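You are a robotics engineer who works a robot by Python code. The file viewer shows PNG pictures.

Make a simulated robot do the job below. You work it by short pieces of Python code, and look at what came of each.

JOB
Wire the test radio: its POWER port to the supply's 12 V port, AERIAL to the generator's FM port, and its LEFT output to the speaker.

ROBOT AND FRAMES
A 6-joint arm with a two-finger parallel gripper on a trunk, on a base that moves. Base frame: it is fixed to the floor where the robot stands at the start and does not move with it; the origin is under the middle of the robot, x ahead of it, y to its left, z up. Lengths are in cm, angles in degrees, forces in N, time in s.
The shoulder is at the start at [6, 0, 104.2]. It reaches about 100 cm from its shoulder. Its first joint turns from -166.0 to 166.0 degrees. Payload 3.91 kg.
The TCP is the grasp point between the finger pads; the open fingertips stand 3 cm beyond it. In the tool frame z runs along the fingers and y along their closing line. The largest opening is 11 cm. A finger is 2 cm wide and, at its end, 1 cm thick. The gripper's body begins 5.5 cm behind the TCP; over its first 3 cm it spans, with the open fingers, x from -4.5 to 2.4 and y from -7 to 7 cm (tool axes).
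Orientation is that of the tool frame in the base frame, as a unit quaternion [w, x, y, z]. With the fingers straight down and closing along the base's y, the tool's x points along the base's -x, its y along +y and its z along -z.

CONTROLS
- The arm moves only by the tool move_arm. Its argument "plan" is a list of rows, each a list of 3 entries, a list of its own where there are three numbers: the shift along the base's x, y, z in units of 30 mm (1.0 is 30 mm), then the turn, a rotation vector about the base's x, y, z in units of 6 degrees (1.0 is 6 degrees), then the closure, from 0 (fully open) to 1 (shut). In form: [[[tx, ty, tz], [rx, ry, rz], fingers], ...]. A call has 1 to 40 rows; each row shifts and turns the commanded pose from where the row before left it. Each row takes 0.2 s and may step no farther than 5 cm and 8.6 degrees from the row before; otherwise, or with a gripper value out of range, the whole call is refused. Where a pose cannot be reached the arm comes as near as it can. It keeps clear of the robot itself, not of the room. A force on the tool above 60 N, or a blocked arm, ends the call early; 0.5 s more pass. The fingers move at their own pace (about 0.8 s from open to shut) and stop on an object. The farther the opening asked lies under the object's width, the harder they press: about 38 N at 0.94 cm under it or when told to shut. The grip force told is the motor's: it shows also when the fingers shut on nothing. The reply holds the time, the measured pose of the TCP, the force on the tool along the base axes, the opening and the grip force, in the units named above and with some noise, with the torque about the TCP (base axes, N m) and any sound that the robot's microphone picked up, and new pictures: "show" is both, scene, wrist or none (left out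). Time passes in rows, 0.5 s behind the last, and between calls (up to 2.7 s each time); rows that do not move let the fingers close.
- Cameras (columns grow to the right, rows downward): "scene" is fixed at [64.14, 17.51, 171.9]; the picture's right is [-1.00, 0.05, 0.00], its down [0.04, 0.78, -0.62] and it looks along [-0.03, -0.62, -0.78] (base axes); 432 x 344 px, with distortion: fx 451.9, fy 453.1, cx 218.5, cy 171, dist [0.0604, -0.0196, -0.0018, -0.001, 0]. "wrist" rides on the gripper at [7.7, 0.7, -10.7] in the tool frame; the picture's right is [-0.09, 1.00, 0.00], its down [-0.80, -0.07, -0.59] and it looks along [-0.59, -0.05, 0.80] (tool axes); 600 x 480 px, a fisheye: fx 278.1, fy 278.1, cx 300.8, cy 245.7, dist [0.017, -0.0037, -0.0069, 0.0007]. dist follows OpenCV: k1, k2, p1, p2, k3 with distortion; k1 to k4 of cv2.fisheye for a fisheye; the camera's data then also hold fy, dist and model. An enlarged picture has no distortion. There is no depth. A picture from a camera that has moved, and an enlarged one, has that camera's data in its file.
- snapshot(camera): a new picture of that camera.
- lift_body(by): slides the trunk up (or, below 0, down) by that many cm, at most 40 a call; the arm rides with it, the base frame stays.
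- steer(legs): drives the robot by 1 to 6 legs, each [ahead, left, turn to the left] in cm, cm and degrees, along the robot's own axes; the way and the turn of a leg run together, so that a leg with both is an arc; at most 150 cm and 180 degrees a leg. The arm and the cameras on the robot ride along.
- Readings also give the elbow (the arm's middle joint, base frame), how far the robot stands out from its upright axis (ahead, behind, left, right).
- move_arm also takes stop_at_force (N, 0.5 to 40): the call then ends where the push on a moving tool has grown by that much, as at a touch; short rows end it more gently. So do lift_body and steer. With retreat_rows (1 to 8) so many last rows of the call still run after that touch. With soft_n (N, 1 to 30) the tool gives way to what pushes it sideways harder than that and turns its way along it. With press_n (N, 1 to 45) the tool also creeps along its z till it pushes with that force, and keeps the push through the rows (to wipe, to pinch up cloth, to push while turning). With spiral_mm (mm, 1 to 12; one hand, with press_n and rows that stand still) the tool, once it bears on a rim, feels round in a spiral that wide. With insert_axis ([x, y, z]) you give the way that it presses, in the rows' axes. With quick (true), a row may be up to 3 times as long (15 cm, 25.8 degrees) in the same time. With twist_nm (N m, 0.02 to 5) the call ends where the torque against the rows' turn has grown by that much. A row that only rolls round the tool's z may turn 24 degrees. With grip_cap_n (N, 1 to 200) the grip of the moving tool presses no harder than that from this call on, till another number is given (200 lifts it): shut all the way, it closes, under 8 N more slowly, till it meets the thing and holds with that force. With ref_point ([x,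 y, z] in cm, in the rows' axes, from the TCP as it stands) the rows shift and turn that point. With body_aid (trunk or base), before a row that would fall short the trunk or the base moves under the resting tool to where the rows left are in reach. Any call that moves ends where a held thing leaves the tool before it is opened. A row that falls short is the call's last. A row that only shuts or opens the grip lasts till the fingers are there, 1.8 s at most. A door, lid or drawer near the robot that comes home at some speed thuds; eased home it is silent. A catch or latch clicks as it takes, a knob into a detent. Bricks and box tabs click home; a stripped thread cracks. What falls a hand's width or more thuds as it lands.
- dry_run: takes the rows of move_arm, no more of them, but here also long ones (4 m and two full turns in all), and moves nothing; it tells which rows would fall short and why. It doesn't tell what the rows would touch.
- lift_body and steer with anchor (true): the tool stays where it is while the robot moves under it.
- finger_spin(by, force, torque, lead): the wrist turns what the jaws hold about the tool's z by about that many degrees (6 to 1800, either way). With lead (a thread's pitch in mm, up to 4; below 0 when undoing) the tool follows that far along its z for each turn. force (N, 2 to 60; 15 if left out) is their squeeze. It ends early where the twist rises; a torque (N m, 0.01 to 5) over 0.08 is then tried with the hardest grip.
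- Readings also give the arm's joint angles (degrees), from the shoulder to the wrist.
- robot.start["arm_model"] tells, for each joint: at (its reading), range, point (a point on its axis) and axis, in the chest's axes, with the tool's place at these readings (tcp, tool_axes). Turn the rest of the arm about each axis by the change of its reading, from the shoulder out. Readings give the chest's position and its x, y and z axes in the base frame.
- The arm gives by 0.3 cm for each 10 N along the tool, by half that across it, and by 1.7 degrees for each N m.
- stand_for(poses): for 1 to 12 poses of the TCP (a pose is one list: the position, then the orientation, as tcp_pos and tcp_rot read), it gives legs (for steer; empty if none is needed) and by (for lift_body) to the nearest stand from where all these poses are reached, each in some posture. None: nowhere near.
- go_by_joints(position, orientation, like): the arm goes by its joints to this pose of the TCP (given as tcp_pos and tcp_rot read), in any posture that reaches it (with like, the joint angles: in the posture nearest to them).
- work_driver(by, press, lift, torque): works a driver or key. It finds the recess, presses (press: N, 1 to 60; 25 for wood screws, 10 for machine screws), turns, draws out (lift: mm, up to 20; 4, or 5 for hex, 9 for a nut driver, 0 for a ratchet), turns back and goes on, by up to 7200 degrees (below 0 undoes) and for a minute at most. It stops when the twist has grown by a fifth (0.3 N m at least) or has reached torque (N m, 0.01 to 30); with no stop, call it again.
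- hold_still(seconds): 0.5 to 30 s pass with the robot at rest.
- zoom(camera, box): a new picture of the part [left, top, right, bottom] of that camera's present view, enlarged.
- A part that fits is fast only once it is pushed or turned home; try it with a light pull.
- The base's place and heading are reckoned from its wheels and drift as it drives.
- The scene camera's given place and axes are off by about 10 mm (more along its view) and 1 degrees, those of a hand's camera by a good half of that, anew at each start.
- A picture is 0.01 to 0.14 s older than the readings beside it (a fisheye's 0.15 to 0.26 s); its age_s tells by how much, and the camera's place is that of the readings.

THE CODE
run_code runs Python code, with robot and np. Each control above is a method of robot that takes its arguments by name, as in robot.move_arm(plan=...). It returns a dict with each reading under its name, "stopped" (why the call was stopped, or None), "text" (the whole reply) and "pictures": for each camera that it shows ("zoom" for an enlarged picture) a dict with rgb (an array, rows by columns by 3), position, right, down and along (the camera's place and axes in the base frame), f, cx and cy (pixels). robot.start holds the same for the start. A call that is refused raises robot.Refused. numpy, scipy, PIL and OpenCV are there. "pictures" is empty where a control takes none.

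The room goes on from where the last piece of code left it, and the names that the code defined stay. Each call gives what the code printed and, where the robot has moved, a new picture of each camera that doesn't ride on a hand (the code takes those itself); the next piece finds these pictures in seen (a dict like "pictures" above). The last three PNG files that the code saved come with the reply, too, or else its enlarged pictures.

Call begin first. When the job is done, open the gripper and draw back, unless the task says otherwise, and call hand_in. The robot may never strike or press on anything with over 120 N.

Request:
begin()

```text
The code runs in /workdir/runs/start0.
t: 0.0
tcp_pos: [50.26, 7.29, 111.46]
tcp_rot: [0.0, 0.0, 1.0, -0.001]
contact_force: [0.7, -0.2, -0.6]
wrist_torque: [0.03, 0.01, -0.02]
gripper_width: 11.0
finger_force: 0.1
joint angles: [-17.7, 21.0, 0.0, 83.6, 0.0, 75.4, 17.7]
elbow: [16.44, 3.13, 146.26]
trunk travel left (down, up): [-45.7, 8.3]
robot x, y, heading: [-0.07, -0.12, 0.1]
stands out: [54.9, 28.0, 28.0, 28.0]
chest position: [0.02, 0.07, 104.17]
chest axes: [[1.0, 0.0, -0.0008], [0.0, 1.0, -0.0003], [0.0008, 0.0003, 1.0]]
at 0 s; pictures: scene
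```

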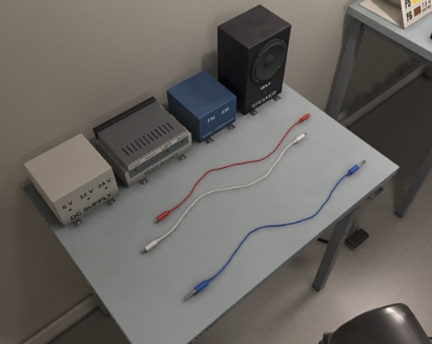

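```python
from PIL import Image
for k,v in robot.start.items():
    if k!='pictures': print(k, v)
for c,p in robot.start['pictures'].items():
    print(c,{k:v for k,v in p.items() if k!='rgb'})
r=robot.zoom(camera='scene',box=[20,120,200,250])
Image.fromarray(r['pictures']['zoom']['rgb']).save('a.png')
print({k:v for k,v in r['pictures']['zoom'].items() if k!='rgb'}, r['pictures']['zoom']['rgb'].shape)
r=robot.zoom(camera='scene',box=[160,0,330,150])
Image.fromarray(r['pictures']['zoom']['rgb']).save('b.png')
r=robot.snapshot(camera='wrist')
Image.fromarray(r['pictures']['wrist']['rgb']).save('c.png')
print({k:v for k,v in r['pictures']['wrist'].items() if k!='rgb'})
```

```text
stopped None
text t: 0.0
tcp_pos: [50.26, 7.29, 111.46]
tcp_rot: [0.0, 0.0, 1.0, -0.001]
contact_force: [0.7, -0.2, -0.6]
wrist_torque: [0.03, 0.01, -0.02]
gripper_width: 11.0
finger_force: 0.1
joint angles: [-17.7, 21.0, 0.0, 83.6, 0.0, 75.4, 17.7]
elbow: [16.44, 3.13, 146.26]
trunk travel left (down, up): [-45.7, 8.3]
robot x, y, heading: [-0.07, -0.12, 0.1]
stands out: [54.9, 28.0, 28.0, 28.0]
chest position: [0.02, 0.07, 104.17]
chest axes: [[1.0, 0.0, -0.0008], [0.0, 1.0, -0.0003], [0.0008, 0.0003, 1.0]]
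t 0.0
tcp_pos [50.26, 7.29, 111.46]
tcp_rot [0.0, 0.0, 1.0, -0.001]
contact_force [0.7, -0.2, -0.6]
wrist_torque [0.03, 0.01, -0.02]
gripper_width 11.0
finger_force 0.1
joint angles [-17.7, 21.0, 0.0, 83.6, 0.0, 75.4, 17.7]
elbow [16.44, 3.13, 146.26]
trunk travel left (down, up) [-45.7, 8.3]
robot x, y, heading [-0.07, -0.12, 0.1]
stands out [54.9, 28.0, 28.0, 28.0]
chest position [0.02, 0.07, 104.17]
chest axes [[1.0, 0.0, -0.0008], [0.0, 1.0, -0.0003], [0.0008, 0.0003, 1.0]]
arm_model {'at': [-17.72, 21.01, 0.0, 83.62, 0.0, 75.36, 17.72], 'range': [[-164.0, 164.0], [-84.0, 118.0], [0.0, 0.0], [2.0, 152.0], [-164.0, 164.0], [-115.0, 115.0], [-172.0, 172.0]], 'point': [[5.93, -0.03, -17.98], [5.92, -0.03, 0.02], [10.32, 1.37, 12.06], [16.13, 3.23, 41.96], [25.55, 6.24, 34.22], [50.1, 7.25, 28.05], [50.1, 7.25, 21.05]], 'axis': [[0.0008, 0.0003, -1.0], [-0.3044, 0.9525, 0.0], [0.0, 0.0, 0.0], [-0.3044, 0.9525, 0.0], [0.9218, 0.2946, -0.2519], [-0.3044, 0.9525, 0.0], [0.0008, 0.0003, -1.0]], 'slides': [False, False, False, False, False, False, False], 'tcp': [50.11, 7.26, 7.55], 'tool_axes': [[-1.0, 0.0, -0.0008], [0.0, 1.0, 0.0003], [0.0008, 0.0003, -1.0]]}
scene {'position': array([ 64.14,  17.51, 171.9 ]), 'right': array([-0.999 ,  0.0457,  0.    ]), 'down': array([ 0.0357,  0.7801, -0.6246]), 'along': array([-0.0285, -0.6239, -0.7809]), 'f': 451.9, 'cx': 218.5, 'cy': 171.0, 'fy': 453.1, 'dist': array([ 0.0604, -0.0196, -0.0018, -0.001 ,  0.    ]), 'model': 'radial', 'age_s': 0.041}
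wrist {'position': array([ 42.45,   7.98, 122.33]), 'right': array([0.0875, 0.9961, 0.0019]), 'down': array([ 0.8001, -0.0714,  0.5957]), 'along': array([ 0.5934, -0.0506, -0.8033]), 'f': 278.1, 'cx': 300.8, 'cy': 245.7, 'fy': 278.1, 'dist': array([ 0.017 , -0.0037, -0.0069,  0.0007]), 'model': 'fisheye', 'age_s': 0.193}
{'position': array([ 64.14,  17.51, 171.9 ]), 'right': array([-0.999 ,  0.0457,  0.    ]), 'down': array([ 0.0357,  0.7801, -0.6246]), 'along': array([-0.0285, -0.6239, -0.7809]), 'f': 1098.6, 'cx': 476.8, 'cy': 137.4, 'age_s': 0.041} (343, 432, 3)
{'position': array([ 42.45,   7.98, 122.33]), 'right': array([0.0875, 0.9961, 0.0019]), 'down': array([ 0.8001, -0.0714,  0.5957]), 'along': array([ 0.5934, -0.0506, -0.8033]), 'f': 278.1, 'cx': 300.8, 'cy': 245.7, 'fy': 278.1, 'dist': array([ 0.017 , -0.0037, -0.0069,  0.0007]), 'model': 'fisheye', 'age_s': 0.193}
at 0 s; pictures: a.png, b.png, c.png
```

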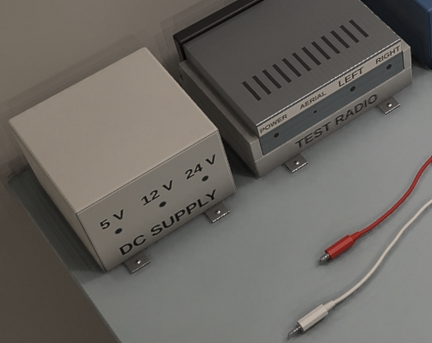

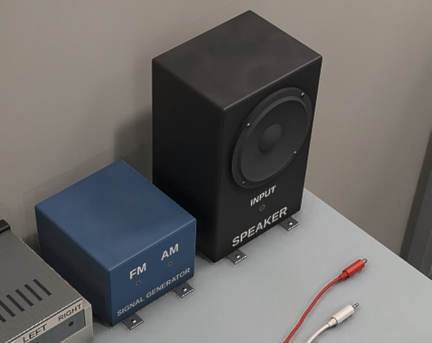

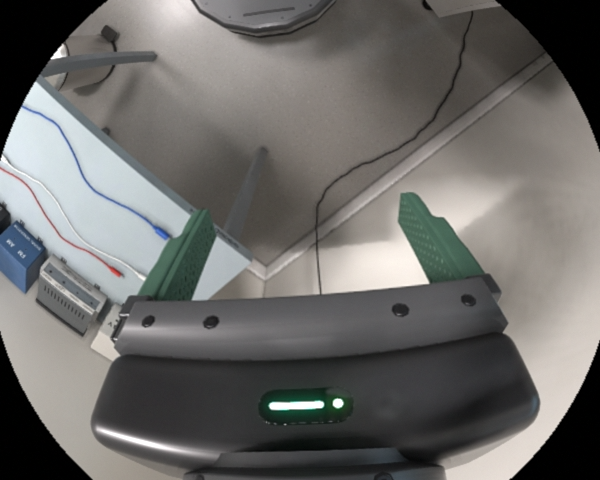

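```python
import cv2
from scipy.spatial.transform import Rotation as Rot
def Z(cam,box,scale=1):
    r=robot.zoom(camera=cam,box=box); p=r['pictures']['zoom']; return p
def save(p,name,scale=1):
    im=Image.fromarray(p['rgb'] if isinstance(p,dict) else p)
    if scale!=1: im=im.resize((int(im.width*scale),int(im.height*scale)),Image.LANCZOS)
    im.save(name)
def mosaic(ps,cols,name,scale=1):
    ims=[p['rgb'] if isinstance(p,dict) else p for p in ps]
    h=max(i.shape[0] for i in ims); w=max(i.shape[1] for i in ims)
    rows=(len(ims)+cols-1)//cols
    M=np.zeros((rows*h,cols*w,3),np.uint8)
    for k,i in enumerate(ims):
        M[(k//cols)*h:(k//cols)*h+i.shape[0],(k%cols)*w:(k%cols)*w+i.shape[1]]=i
    save(M,name,scale)
cs=[(162,216),(150,247),(195,290),(303,119),(300,138),(357,168)]
zs=[Z('scene',[u-30,v-24,u+30,v+24]) for u,v in cs]
mosaic(zs,3,'a.png')
cs2=[(88,200),(160,158),(218,122),(266,92)]
zs2=[Z('scene',[u-40,v-32,u+40,v+32]) for u,v in cs2]
mosaic(zs2,2,'b.png',1.4)
save(robot.start['pictures']['scene'],'c.png',2.5)
```

```text
at 0 s; pictures: a.png, b.png, c.png
```

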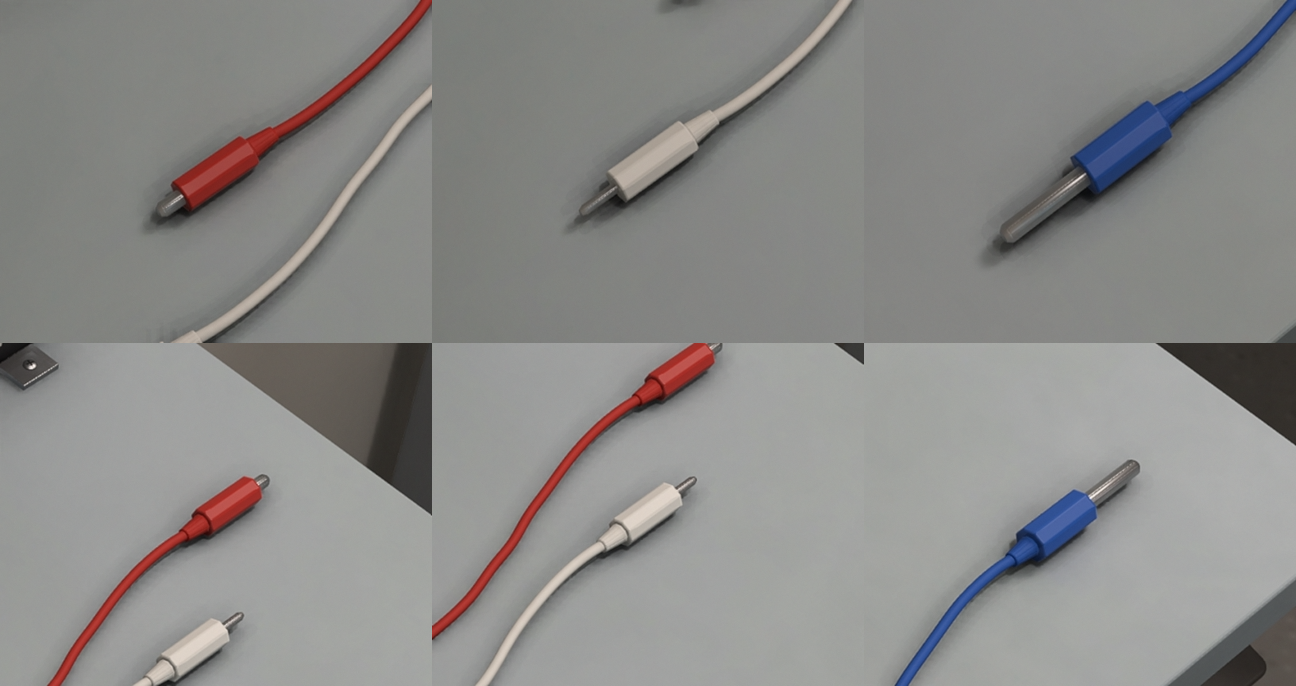

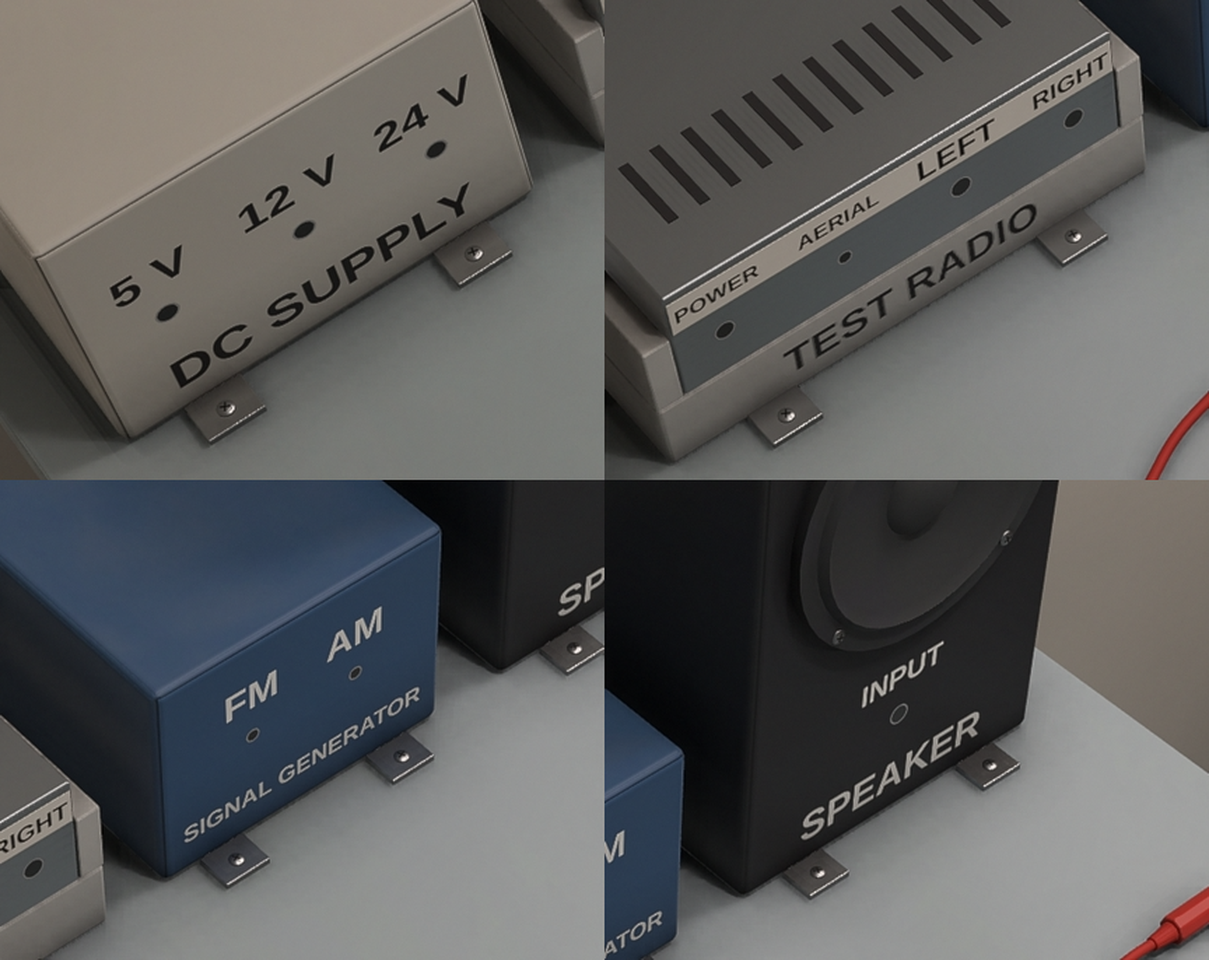

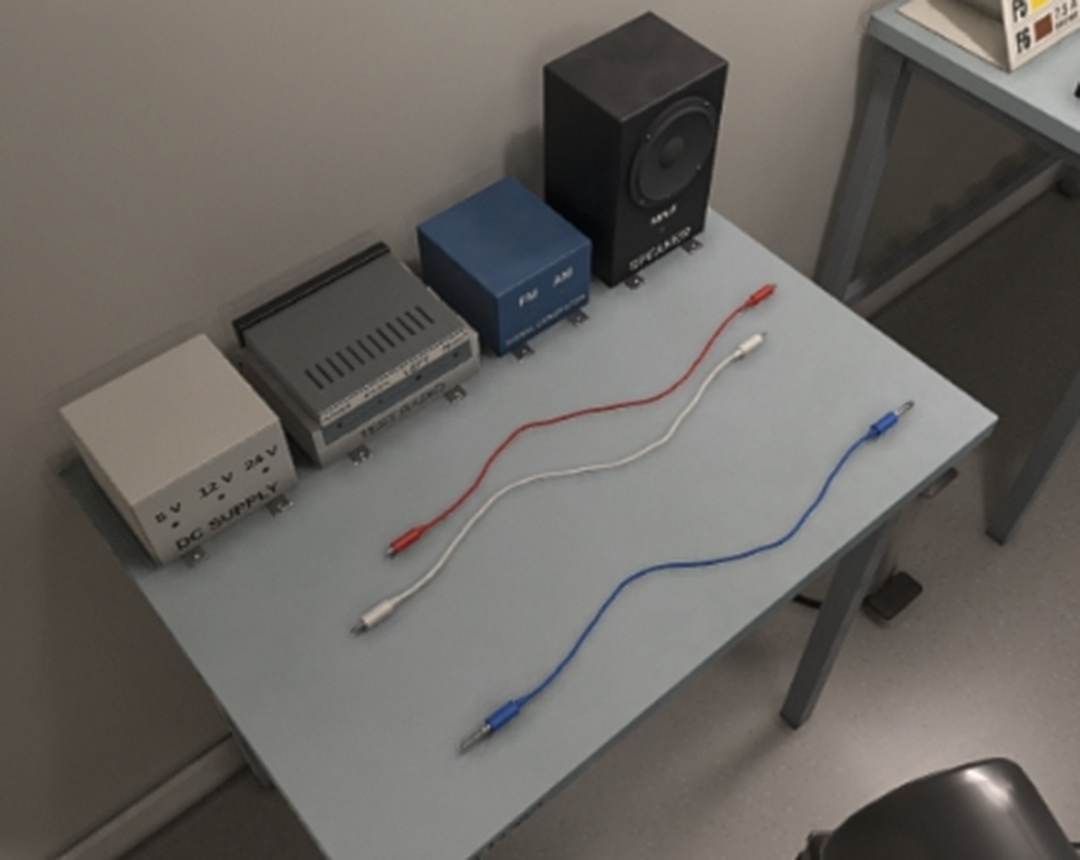

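```python
def ray(p,u,v):
    f=p['f']; fy=p.get('fy',f); K=np.array([[f,0,p['cx']],[0,fy,p['cy']],[0,0,1.]])
    pt=np.array([[[u,v]]],float)
    m=p.get('model')
    if m=='fisheye':
        x=(u-p['cx'])/f; y=(v-p['cy'])/fy; rd=np.hypot(x,y); k=p['dist']; th=rd
        for _ in range(20):
            th=th-(th*(1+k[0]*th**2+k[1]*th**4+k[2]*th**6+k[3]*th**8)-rd)/(1+3*k[0]*th**2+5*k[1]*th**4+7*k[2]*th**6+9*k[3]*th**8)
        d=np.array([x/rd*np.sin(th),y/rd*np.sin(th),np.cos(th)]) if rd>1e-9 else np.array([0,0,1.])
    elif m=='radial':
        x,y=cv2.undistortPoints(pt,K,np.array(p['dist']))[0,0]; d=np.array([x,y,1.])
    else:
        d=np.array([(u-p['cx'])/f,(v-p['cy'])/fy,1.])
    w=d[0]*np.array(p['right'])+d[1]*np.array(p['down'])+d[2]*np.array(p['along'])
    return np.array(p['position'],float), w/np.linalg.norm(w)
def proj(p,X):
    X=np.array(X,float)-p['position']; c=np.array([X@p['right'],X@p['down'],X@p['along']])
    f=p['f']; fy=p.get('fy',f); m=p.get('model')
    if m=='fisheye':
        r=np.hypot(c[0],c[1]); th=np.arctan2(r,c[2]); k=p['dist']
        td=th*(1+k[0]*th**2+k[1]*th**4+k[2]*th**6+k[3]*th**8)
        return np.array([p['cx']+f*td*c[0]/r,p['cy']+fy*td*c[1]/r])
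    x,y=c[0]/c[2],c[1]/c[2]
    if m=='radial':
        k1,k2,p1,p2,k3=p['dist']; r2=x*x+y*y; s=1+k1*r2+k2*r2**2+k3*r2**3
        x,y=x*s+2*p1*x*y+p2*(r2+2*x*x), y*s+p1*(r2+2*y*y)+2*p2*x*y
    return np.array([p['cx']+f*x,p['cy']+fy*y])
def tri(rays):
    A=np.zeros((3,3)); b=np.zeros(3)
    for o,d in rays:
        M=np.eye(3)-np.outer(d,d); A+=M; b+=M@o
    X=np.linalg.solve(A,b)
    return X,[float(np.linalg.norm((np.eye(3)-np.outer(d,d))@(X-o))) for o,d in rays]
def onz(p,u,v,z):
    o,d=ray(p,u,v); return o+d*(z-o[2])/d[2]
np.set_printoptions(precision=2,suppress=True,linewidth=160)
S0=robot.start['pictures']['scene']; W0=robot.start['pictures']['wrist']
print(tri([ray(S0,201.5,286),ray(W0,162,232)]))
print(tri([ray(S0,162,216.5),ray(W0,117,271)]))
for z in (75,):
  for n,(u,v) in dict(tc_fr=(998,417),t_l1=(330,858),t_l2=(140,590),t_f=(480,850),t_r=(710,207),sup_l=(163,565),sup_r=(297,487),rad_l=(322,467),rad_r=(480,385),gen_l=(503,355),gen_r=(588,310),spk_l=(612,285),spk_r=(705,235),redL=(405,541),redR=(762,295),whL=(377,614),whR=(751,343),blL=(504,715),blR=(884,423)).items():
    print(n,onz(S0,u/2.5,v/2.5,z))
```

```text
(array([ 66.38, -21.86,  82.23]), [1.4776897770416266, 1.4776897770416166])
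(array([ 75.59, -39.52,  81.82]), [1.782167426487779, 1.7821674264877925])
tc_fr [ 11.   -59.07  75.  ]
t_l1 [ 80.76 -14.77  75.  ]
t_l2 [101.19 -41.42  75.  ]
t_f [ 68.23 -14.78  75.  ]
t_r [ 37.75 -95.34  75.  ]
sup_l [ 99.45 -44.18  75.  ]
sup_r [ 87.13 -53.12  75.  ]
rad_l [ 84.72 -55.62  75.  ]
rad_r [ 67.81 -66.39  75.  ]
gen_l [ 65.11 -70.83  75.  ]
gen_r [ 54.79 -77.61  75.  ]
spk_l [ 51.58 -81.7   75.  ]
spk_r [ 39.09 -90.07  75.  ]
redL [ 75.6  -45.85  75.  ]
redR [ 33.64 -79.11  75.  ]
whL [ 78.02 -37.61  75.  ]
whR [ 36.19 -71.37  75.  ]
blL [ 65.97 -26.67  75.  ]
blR [ 23.56 -58.82  75.  ]
at 0 s; pictures: none, as the robot has not moved
```

```python
for n,(u,v) in dict(leg1=(263,150),leg2=(155,56),cord1=(317,215),cord2=(335,183),cord3=(400,148),cord4=(440,110),cord5=(462,50),cord6=(472,12),wall1=(275,262),wall2=(400,170),wall3=(540,62),basefront=(265,35),plug=(108,33),box=(440,15)).items():
    print(n,onz(W0,u,v,0))
print('scene leg',onz(S0,795/2.5,725/2.5,0), onz(S0,893/2.5,597/2.5,0))
save(W0,'a.png',2)
```

```text
leg1 [ 77.67 -12.03   0.  ]
leg2 [ 24.73 -53.96   0.  ]
cord1 [114.19  10.18   0.  ]
cord2 [97.11 19.81  0.  ]
cord3 [80.63 51.11  0.  ]
cord4 [61.67 70.28  0.  ]
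cord5 [31.75 80.76  0.  ]
cord6 [11.56 86.81  0.  ]
wall1 [143.11 -15.51   0.  ]
wall2 [91.83 51.86  0.  ]
wall3 [ 27.   132.57   0.  ]
basefront [26.8  -4.82  0.  ]
plug [  4.1 -77.1   0. ]
box [16.63 69.79  0.  ]
scene leg [ 20.8  -57.12   0.  ] [ -0.42 -79.59   0.  ]
at 0 s; pictures: a.png
```

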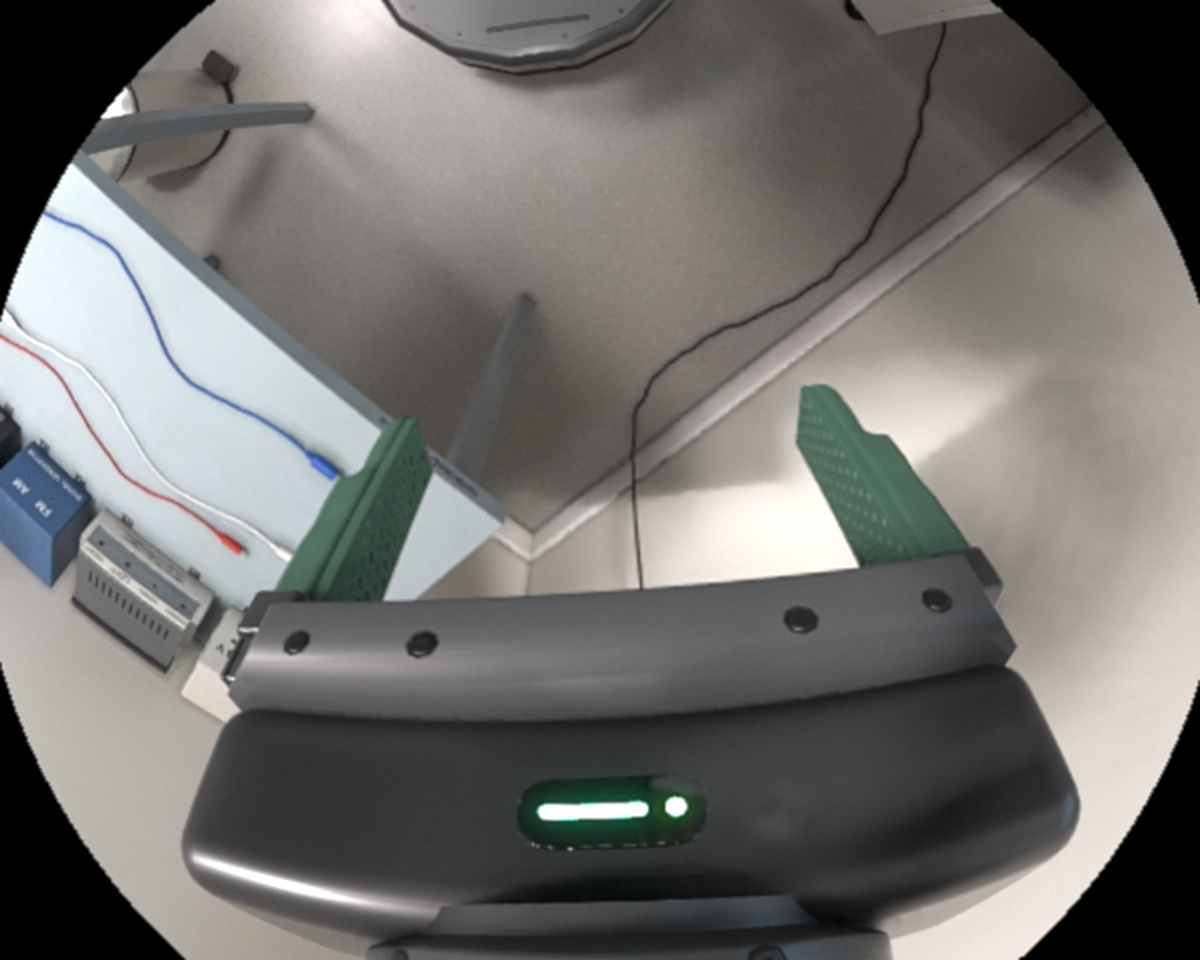

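```python
r=robot.steer(legs=[[24,-3,0],[0,0,-52.3]])
print(r['text'])
r=robot.snapshot(camera='wrist'); W1=r['pictures']['wrist']; save(W1,'a.png',2)
```

```text
t: 4.1
tcp_pos: [60.82, -37.92, 111.45]
tcp_rot: [-0.001, 0.437, 0.9, 0.0]
contact_force: [-0.3, 0.4, 0.3]
wrist_torque: [-0.01, 0.02, 0.02]
gripper_width: 11.0
finger_force: 0.2
joint angles: [-17.7, 21.1, 0.0, 83.6, 0.0, 75.4, 17.7]
elbow: [36.52, -13.71, 146.31]
trunk travel left (down, up): [-45.7, 8.3]
robot x, y, heading: [23.71, -2.81, -52.0]
stands out: [54.9, 28.0, 28.0, 28.0]
chest position: [23.92, -3.08, 104.17]
chest axes: [[0.6189, -0.7855, -0.0008], [0.7855, 0.6189, -0.0003], [0.0007, -0.0004, 1.0]]
at 4 s; pictures: scene, a.png
```

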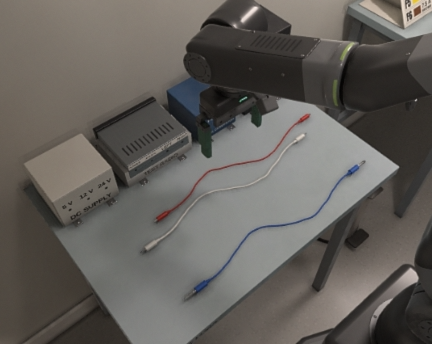

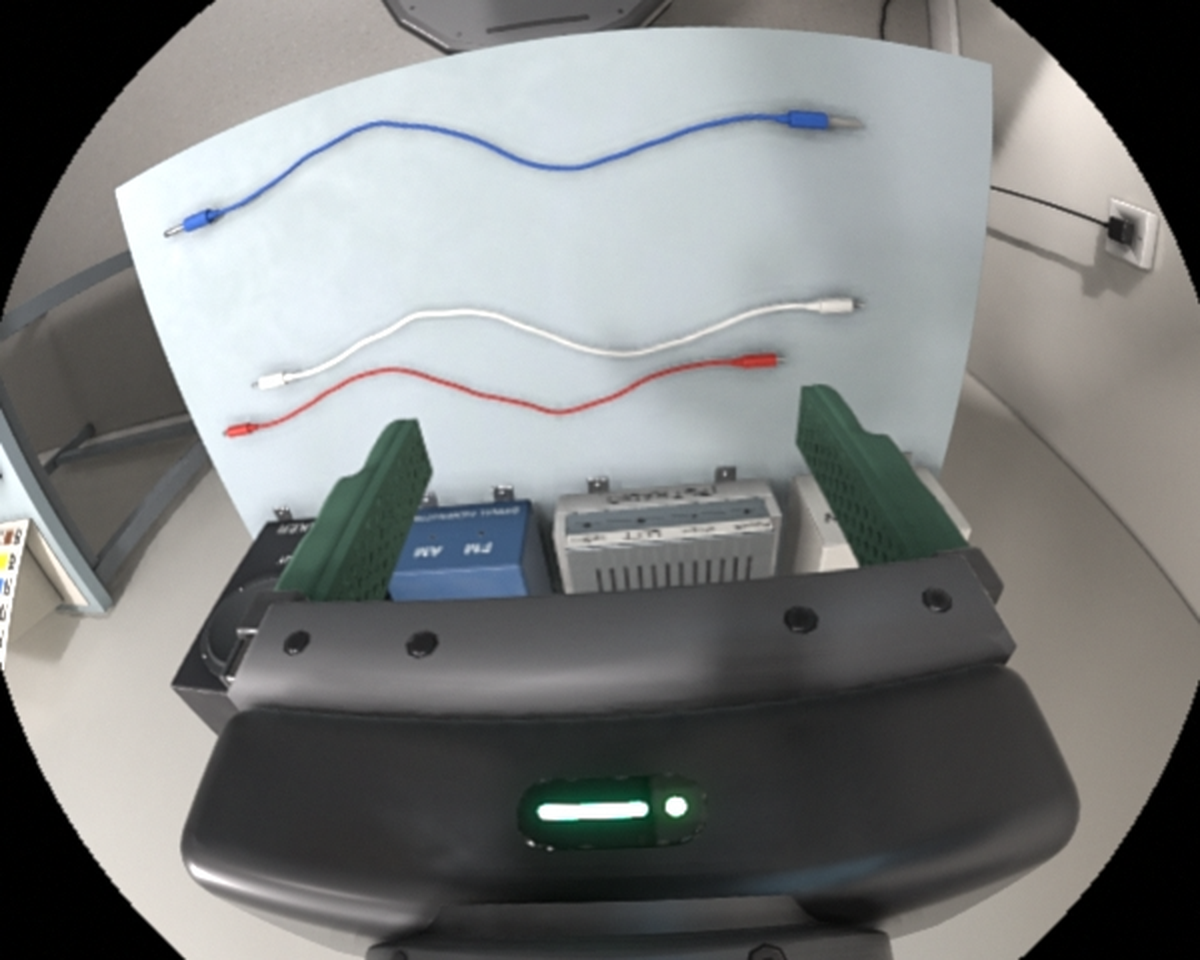

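```python
H=np.radians(-52.3)
def frame():
    global N,T,U,B
    N=np.array([np.cos(H),np.sin(H),0]); T=np.array([-np.sin(H),np.cos(H),0]); U=np.array([0,0,1.]); B=np.stack([N,T,U],1)
frame()
def w2t(X): return B.T@np.array(X,float)
def t2w(x): return B@np.array(x,float)
def q2R(q): return Rot.from_quat([q[1],q[2],q[3],q[0]]).as_matrix()
def R2q(R):
    q=Rot.from_matrix(R).as_quat(); return [float(q[3]),float(q[0]),float(q[1]),float(q[2])]
def ori(yaw,tilt,roll=0):
    y=np.radians(yaw); a=np.radians(tilt)
    f=np.cos(y)*N+np.sin(y)*T
    z=np.sin(a)*f-np.cos(a)*U; x=-(np.cos(a)*f+np.sin(a)*U)
    R=np.stack([x,np.cross(z,x),z],1)
    return Rot.from_rotvec(f*np.radians(roll)).as_matrix()@R
last=r
grip=0.0
def pose(r=None):
    r=r or last
    return np.array(r['tcp_pos'],float), q2R(r['tcp_rot'])
def rows_to(P0,R0,P1,R1,g,step=3.0,astep=6.0,nmin=1):
    rv=Rot.from_matrix(R1@R0.T).as_rotvec(); d=P1-P0
    n=int(max(nmin,np.ceil(np.linalg.norm(d)/step),np.ceil(np.degrees(np.linalg.norm(rv))/astep)))
    return [[(d/n/3).tolist(),(np.degrees(rv)/n/6).tolist(),float(g)] for _ in range(n)]
def brief(r):
    P,R=pose(r)
    f=B.T@(-R[:,0]); z=B.T@R[:,2]; y=B.T@R[:,1]
    print('t',r['t'],'tcp(ntz)',w2t(P),'yaw %.1f tilt %.1f roll %.1f'%(np.degrees(np.arctan2(-y[0],y[1])),np.degrees(np.arctan2(f[2],-z[2])),np.degrees(np.arcsin(y[2]))),'F(ntz)',w2t(r['contact_force']),'w',r['gripper_width'],'gf',r['finger_force'],'stop',r['stopped'])
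    for l in r['text'].split('\n'):
        if not l.split(':')[0] in ('t','tcp_pos','tcp_rot','contact_force','wrist_torque','gripper_width','finger_force','joint angles','elbow','trunk travel left (down, up)','robot x, y, heading','stands out','chest position','chest axes'): print('   >>',l)
def run(rows,quiet=False,**kw):
    global last
    for i in range(0,len(rows),40):
        last=robot.move_arm(plan=rows[i:i+40],**kw)
        if last['stopped']: break
    if not quiet or last['stopped']: brief(last)
    return last
def goto(x,R=None,g=None,step=3.0,astep=6.0,quiet=False,**kw):
    global grip
    if g is not None: grip=g
    P0,R0=pose()
    return run(rows_to(P0,R0,t2w(x),R0 if R is None else R,grip,step,astep),quiet=quiet,**kw)
def snap(c='wrist'):
    global last
    r=robot.snapshot(camera=c); return r['pictures'][c]
print(r.keys())
for n,(s,w) in dict(redL=((405,541),(759,361)),redR=((762,295),(239,430)),whL=((377,614),(836,305)),whR=((751,343),(271,382)),blL=((504,715),(809,120)),blR=((884,423),(197,220)),corner=((998,417),(116,189)),radscrewL=((359,455),(725,473)),radscrewR=((455,395),(597,484)),genscrewL=((524,352),(504,493))).items():
    X,e=tri([ray(S0,s[0]/2.5,s[1]/2.5),ray(W1,w[0]/2,w[1]/2)]); print(n,w2t(X),np.round(e,2))
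```

```text
dict_keys(['stopped', 'text', 'taken', 'pictures'])
redL [75.41 35.38 86.79] [0.13 0.13]
redR [ 90.17 -31.44  61.49] [1.53 1.53]
whL [71.57 41.24 85.76] [0.1 0.1]
whR [ 76.5  -10.11  78.31] [1.82 1.82]
blL [58.2  38.7  84.82] [0.46 0.46]
blR [ 59.16 -12.26  78.82] [1.52 1.52]
corner [ 52.48 -24.19  76.54] [1.37 1.37]
radscrewL [85.23 33.26 87.1 ] [0.59 0.59]
radscrewR [83.23 23.32 90.12] [0.49 0.49]
genscrewL [79.43 17.97 95.59] [0.4 0.4]
at 4 s; pictures: none, as the robot has not moved
```

```python
last=robot.hold_still(seconds=0.5); brief(last)
V=[]
for x,yaw,tilt in [((66,2,108),0,20),((66,32,108),0,20)]:
    goto(x,ori(yaw,tilt)); V.append(snap())
save(V[0],'a.png',2); save(V[1],'b.png',2)
print(last['joint angles'])
```

```text
t 4.6 tcp(ntz) [ 67.19  24.96 111.45] yaw 0.6 tilt -0.1 roll -0.0 F(ntz) [ 0.21  0.6  -0.1 ] w 11.0 gf 0.0 stop None
   >> mean force: [-0.05, -0.33, 0.26]
t 7.4 tcp(ntz) [ 66.04   1.89 108.18] yaw 0.1 tilt 20.2 roll 0.1 F(ntz) [ 0.38 -0.17 -0.5 ] w 11.0 gf 0.1 stop None
   >> joints allow a turn about the tool's z of: [190.0, -150.0]
t 10.7 tcp(ntz) [ 65.74  31.76 107.99] yaw 0.2 tilt 20.0 roll -0.1 F(ntz) [0.24 0.32 0.6 ] w 11.0 gf 0.0 stop None
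   >> joints allow a turn about the tool's z of: [130.0, -210.0]
[-31.3, 16.7, 0.0, 100.6, -14.5, 46.3, 40.3]
at 11 s; pictures: scene, a.png, b.png
```

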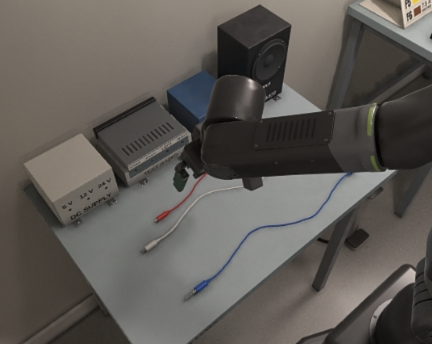

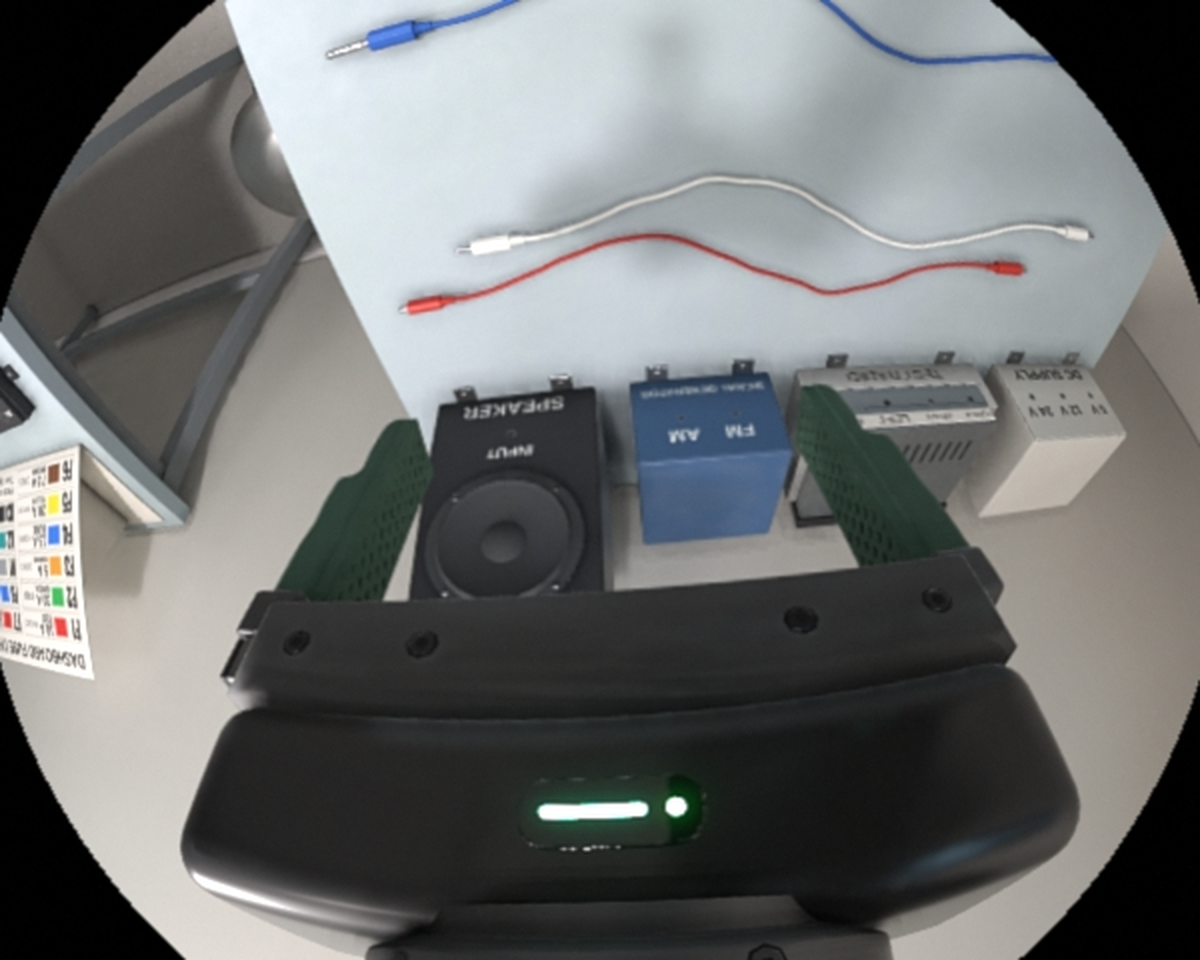

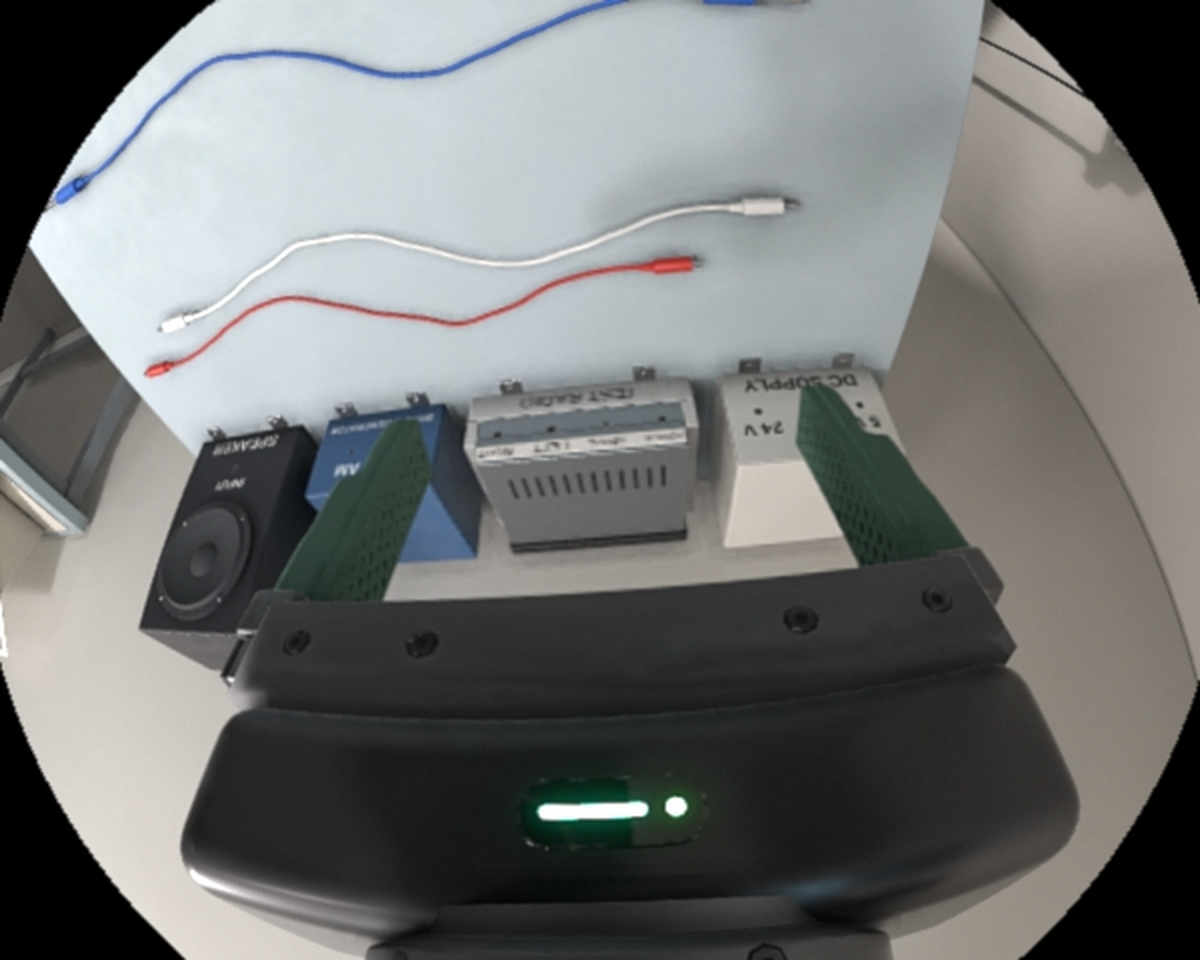

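```python
pts=dict(redL=((1008,268),(673,265)),redR=((425,305),(158,370)),whL=((1076,234),(763,206)),whR=((490,245),(174,324)),blR=((392,35),(70,191)),
 radscrewL=((944,357),(644,373)),radscrewR=((837,359),(510,386)),genscrewL=((743,366),(417,399)),genscrewR=((657,371),(345,409)),spkscrewL=((561,381),(277,421)),spkscrewR=((464,393),(216,433)),supL=((1071,358),(843,360)),supR=((1015,357),(750,365)),
 v24=((1032,397),(758,412)),v5=((1091,396),(860,405)),LEFT=((887,402),(551,429)),POWER=((974,397),(661,419)),AM=((682,416),(351,453)),INPUT=((511,433),(235,467)))
G={}
for n,(a,b) in pts.items():
    X,e=tri([ray(V[0],a[0]/2,a[1]/2),ray(V[1],b[0]/2,b[1]/2)]); G[n]=X; print(n,w2t(X),np.round(e,2))
```

```text
redL [77.87 36.93 80.58] [0.08 0.08]
redR [ 79.68 -12.05  80.82] [0.09 0.09]
whL [73.05 43.17 80.73] [0.03 0.03]
whR [75.04 -5.74 81.07] [0.07 0.07]
blR [59.08 -8.65 80.66] [0.12 0.12]
radscrewL [89.29 34.53 80.17] [0.08 0.08]
radscrewR [89.34 22.61 80.33] [0.09 0.09]
genscrewL [89.71 13.61 80.38] [0.04 0.04]
genscrewR [89.78  5.87 80.38] [0.06 0.06]
spkscrewL [90.13 -2.7  80.33] [0.06 0.06]
spkscrewR [ 90.44 -11.77  80.33] [0.07 0.07]
supL [88.86 52.91 80.1 ] [0.05 0.05]
supR [89.11 44.01 80.1 ] [0.06 0.06]
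v24 [89.79 43.78 85.08] [0.07 0.07]
v5 [89.46 53.07 85.14] [0.03 0.03]
LEFT [90.2  26.32 85.04] [0.08 0.08]
POWER [89.31 35.5  85.54] [0.14 0.14]
AM [90.54  7.51 85.26] [0.14 0.14]
INPUT [91.02 -7.11 85.11] [0.01 0.01]
at 11 s; pictures: none, as the robot has not moved
```

```python
H=np.radians(-50.8); frame()
for k in G: print(k,w2t(G[k]))
goto((76,28,94),ori(0,30))
for i in range(4):
    p=snap(); print(p['position'],np.round(p['along']*100,2))
W=snap(); save(W,'a.png',2)
def look(X,h=25,cam='wrist',ref=None):
    ref=ref or snap(cam); u,v=proj(ref,X)
    asp=ref['rgb'].shape[1]/ref['rgb'].shape[0]
    return Z(cam,[float(u-h*asp),float(v-h),float(u+h*asp),float(v+h)])
zz=[look(G[k],40,ref=W) for k in ('LEFT','POWER')]
for z in zz: print({k:v for k,v in z.items() if k!='rgb'},z['rgb'].shape)
mosaic(zz,2,'b.png')
```

```text
redL [78.81 34.88 80.58]
redR [ 79.34 -14.13  80.82]
whL [74.15 41.24 80.73]
whR [74.86 -7.7  81.07]
blR [ 58.83 -10.2   80.66]
radscrewL [90.16 32.18 80.17]
radscrewR [89.9  20.26 80.33]
genscrewL [90.03 11.26 80.38]
genscrewR [89.9   3.51 80.38]
spkscrewL [90.03 -5.06 80.33]
spkscrewR [ 90.1  -14.14  80.33]
supL [90.21 50.56 80.1 ]
supR [90.23 41.67 80.1 ]
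v24 [90.9  41.41 85.08]
v5 [90.82 50.71 85.14]
LEFT [90.86 23.95 85.04]
POWER [90.2  33.15 85.54]
AM [90.7   5.14 85.26]
INPUT [90.8  -9.49 85.11]
t 12.5 tcp(ntz) [76.2  28.42 93.99] yaw -0.2 tilt 29.9 roll -0.1 F(ntz) [-0.53  0.3   0.1 ] w 11.0 gf 0.0 stop None
   >> joints allow a turn about the tool's z of: [100.0, -250.0]
[ 63.03 -31.37  99.27] [ 53.12 -74.47 -40.42]
[ 63.03 -31.37  99.27] [ 53.12 -74.47 -40.42]
[ 63.03 -31.37  99.27] [ 53.12 -74.47 -40.42]
[ 63.03 -31.37  99.27] [ 53.12 -74.47 -40.42]
{'position': array([ 63.03, -31.37,  99.27]), 'right': array([0.82, 0.57, 0.04]), 'down': array([ 0.2 , -0.35,  0.91]), 'along': array([ 0.53, -0.74, -0.4 ]), 'f': 1608.8, 'cx': 488.8, 'cy': 408.2, 'age_s': 0.192} (600, 600, 3)
{'position': array([ 63.03, -31.37,  99.27]), 'right': array([0.82, 0.57, 0.04]), 'down': array([ 0.2 , -0.35,  0.91]), 'along': array([ 0.53, -0.74, -0.4 ]), 'f': 1563.8, 'cx': -21.3, 'cy': 436.5, 'age_s': 0.192} (600, 600, 3)
at 12 s; pictures: scene, a.png, b.png
```

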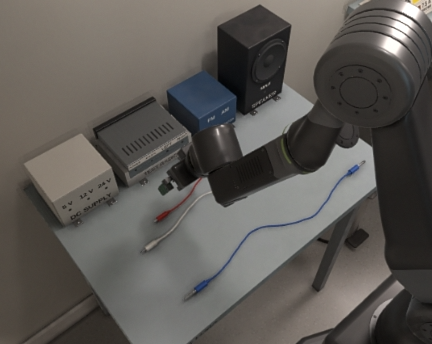

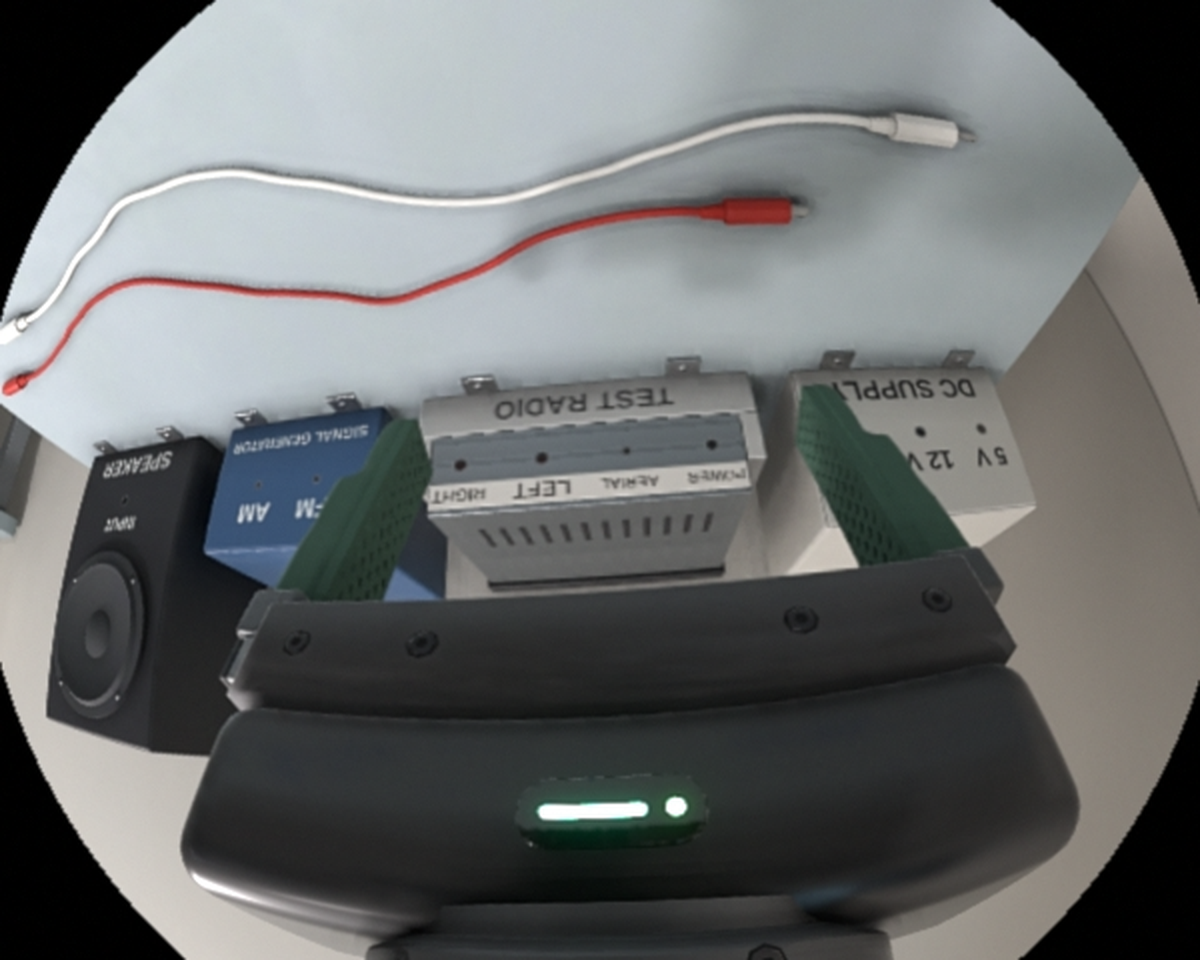

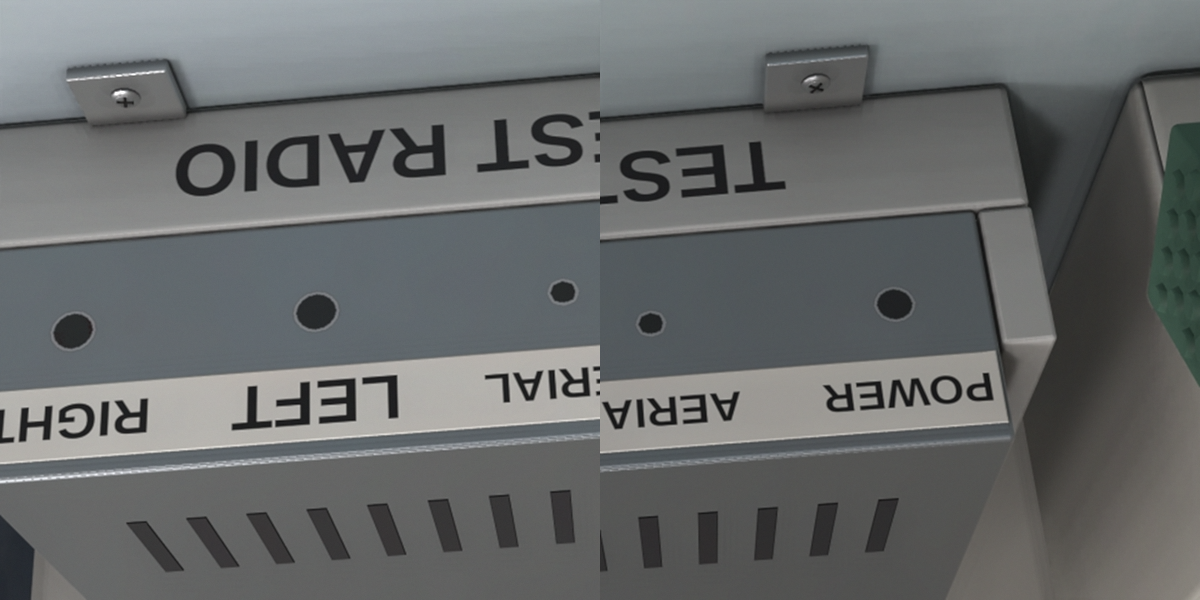

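```python
from scipy import ndimage as ndi
from scipy.optimize import least_squares
def projm(p,X):
    X=X-p['position']; c=X@np.stack([p['right'],p['down'],p['along']],1)
    f=p['f']; fy=p.get('fy',f)
    if p.get('model')=='fisheye':
        r=np.hypot(c[...,0],c[...,1])+1e-12; th=np.arctan2(r,c[...,2]); k=p['dist']
        td=th*(1+k[0]*th**2+k[1]*th**4+k[2]*th**6+k[3]*th**8)
        return np.stack([p['cx']+f*td*c[...,0]/r,p['cy']+fy*td*c[...,1]/r],-1)
    x,y=c[...,0]/c[...,2],c[...,1]/c[...,2]
    if p.get('model')=='radial':
        k1,k2,p1,p2,k3=p['dist']; r2=x*x+y*y; s=1+k1*r2+k2*r2**2+k3*r2**3
        x,y=x*s+2*p1*x*y+p2*(r2+2*x*x), y*s+p1*(r2+2*y*y)+2*p2*x*y
    return np.stack([p['cx']+f*x,p['cy']+fy*y],-1)
def rect(p,X,e1,e2,h1,h2,res):
    a=np.arange(-h1,h1+res/2,res); b=np.arange(-h2,h2+res/2,res)
    P=X+a[None,:,None]*e1+b[:,None,None]*e2
    uv=projm(p,P).astype(np.float32)
    return cv2.remap(p['rgb'],uv[...,0],uv[...,1],cv2.INTER_CUBIC)
def findhole(p,X,rad,h=1.2,res=0.0125):
    im=rect(p,X,-T,-U,h,h,res); g=ndi.gaussian_filter(im.astype(float).mean(2),1)
    best=None
    for rr in (rad*0.9,rad,rad*1.1):
        R=rr/res; m=int(R+8); yy,xx=np.mgrid[-m:m+1,-m:m+1]; d=np.hypot(xx,yy)
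        ko=((d>R+0.5)&(d<R+3.5)).astype(np.float32); ki=((d<R-2)).astype(np.float32)
        lg=np.log(g+10).astype(np.float32)
        mo=cv2.filter2D(lg,-1,ko/ko.sum()); mi=cv2.filter2D(lg,-1,ki/ki.sum())
        so=np.sqrt(np.maximum(cv2.filter2D(lg*lg,-1,ko/ko.sum())-mo*mo,0)); si=np.sqrt(np.maximum(cv2.filter2D(lg*lg,-1,ki/ki.sum())-mi*mi,0))
        s=mo-mi-so-2*si
        s[:m]=s[-m:]=-9; s[:,:m]=s[:,-m:]=-9
        j=np.unravel_index(s.argmax(),s.shape)
        if best is None or s[j]>best[0]: best=(s[j],j,R)
    sc,(cy,cx),R=best; cx=float(cx); cy=float(cy)
    for it in range(2):
        an=np.linspace(0,2*np.pi,48,endpoint=False); rs=np.arange(R-6,R+6,0.25)
        prof=ndi.map_coordinates(g,[cy+np.outer(np.sin(an),rs),cx+np.outer(np.cos(an),rs)],order=3,mode='nearest')
        e=rs[np.gradient(prof,axis=1).argmax(1)]
        px=cx+e*np.cos(an); py=cy+e*np.sin(an)
        o=least_squares(lambda v:np.hypot(px-v[0],py-v[1])-v[2],[cx,cy,R],loss='soft_l1',f_scale=0.5); cx,cy,R=o.x
    rms=np.sqrt(np.mean(o.fun**2))
    Xh=X-T*(cx*res-h)-U*(cy*res-h)
    vis=im.copy(); cv2.circle(vis,(int(cx*16),int(cy*16)),int(R*16),(0,255,0),1,cv2.LINE_AA,4)
    return Xh,R*res,sc,rms,vis
PORT={'v5':(90.8,50.7,85.1),'v12':(90.8,46.1,85.1),'v24':(90.8,41.4,85.1),'POWER':(90.8,33.2,85.1),'AERIAL':(90.8,28.55,85.1),'LEFT':(90.8,23.95,85.1),'RIGHT':(90.8,19.3,85.1),'FM':(90.8,9.75,85.1),'AM':(90.8,5.14,85.1),'INPUT':(90.8,-9.5,85.1)}
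PORT={k:t2w(v) for k,v in PORT.items()}
RAD={'v5':.3,'v12':.3,'v24':.3,'POWER':.3,'AERIAL':.2,'LEFT':.34,'RIGHT':.34,'FM':.2,'AM':.2,'INPUT':.34}
OBS=[]; VIEWS=[]
def visible(W,X):
    u,v=proj(W,X)
    if not(40<u<560 and 30<v<275): return False
    if np.hypot(u-300,v-245)>250: return False
    px=W['rgb'][int(v)-9:int(v)+10,int(u)-9:int(u)+10].astype(int)
    return ((px[...,1]>px[...,0]+14)&(px[...,1]>px[...,2]+5)).mean()<0.03
def survey():
    global last
    last=robot.hold_still(seconds=0.5)
    W=snap(); vi=len(VIEWS); VIEWS.append(dict(W=W,pose=pose())); vis=[]
    for k,X in PORT.items():
        d=X-W['position']; dist=np.linalg.norm(d)
        if dist>38 or d@N/dist<0.55 or not visible(W,X): continue
        z=look(X,max(28,1.6*278/dist),ref=W)
        Xh,rr,sc,rms,v=findhole(z,X,RAD[k])
        ok=sc>0.05 and rms<1.2
        if ok: OBS.append(dict(view=vi,name=k,dir=(Xh-z['position'])/np.linalg.norm(Xh-z['position']),pos=z['position'].copy(),Rc=np.stack([z['right'],z['down'],z['along']],1),rad=rr,dist=dist))
        print(vi,k,w2t(Xh),'r %.3f sc %.2f rms %.2f'%(rr,sc,rms),ok); vis.append(v)
    return vis
vis=survey(); mosaic(vis,5,'a.png')
```

```text
0 v5 [90.8  50.69 84.95] r 0.318 sc 0.51 rms 0.31 True
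0 v12 [90.8  46.1  84.98] r 0.318 sc 0.75 rms 0.31 True
0 POWER [90.8  33.39 85.05] r 0.320 sc 0.76 rms 0.33 True
0 AERIAL [90.8  28.75 85.07] r 0.222 sc 0.73 rms 0.50 True
0 LEFT [90.8 24.1 85.1] r 0.367 sc 0.77 rms 0.38 True
0 RIGHT [90.8  19.44 85.12] r 0.367 sc 0.73 rms 0.37 True
0 FM [90.8   9.9  85.17] r 0.224 sc 0.67 rms 0.51 True
at 13 s; pictures: scene, a.png
```

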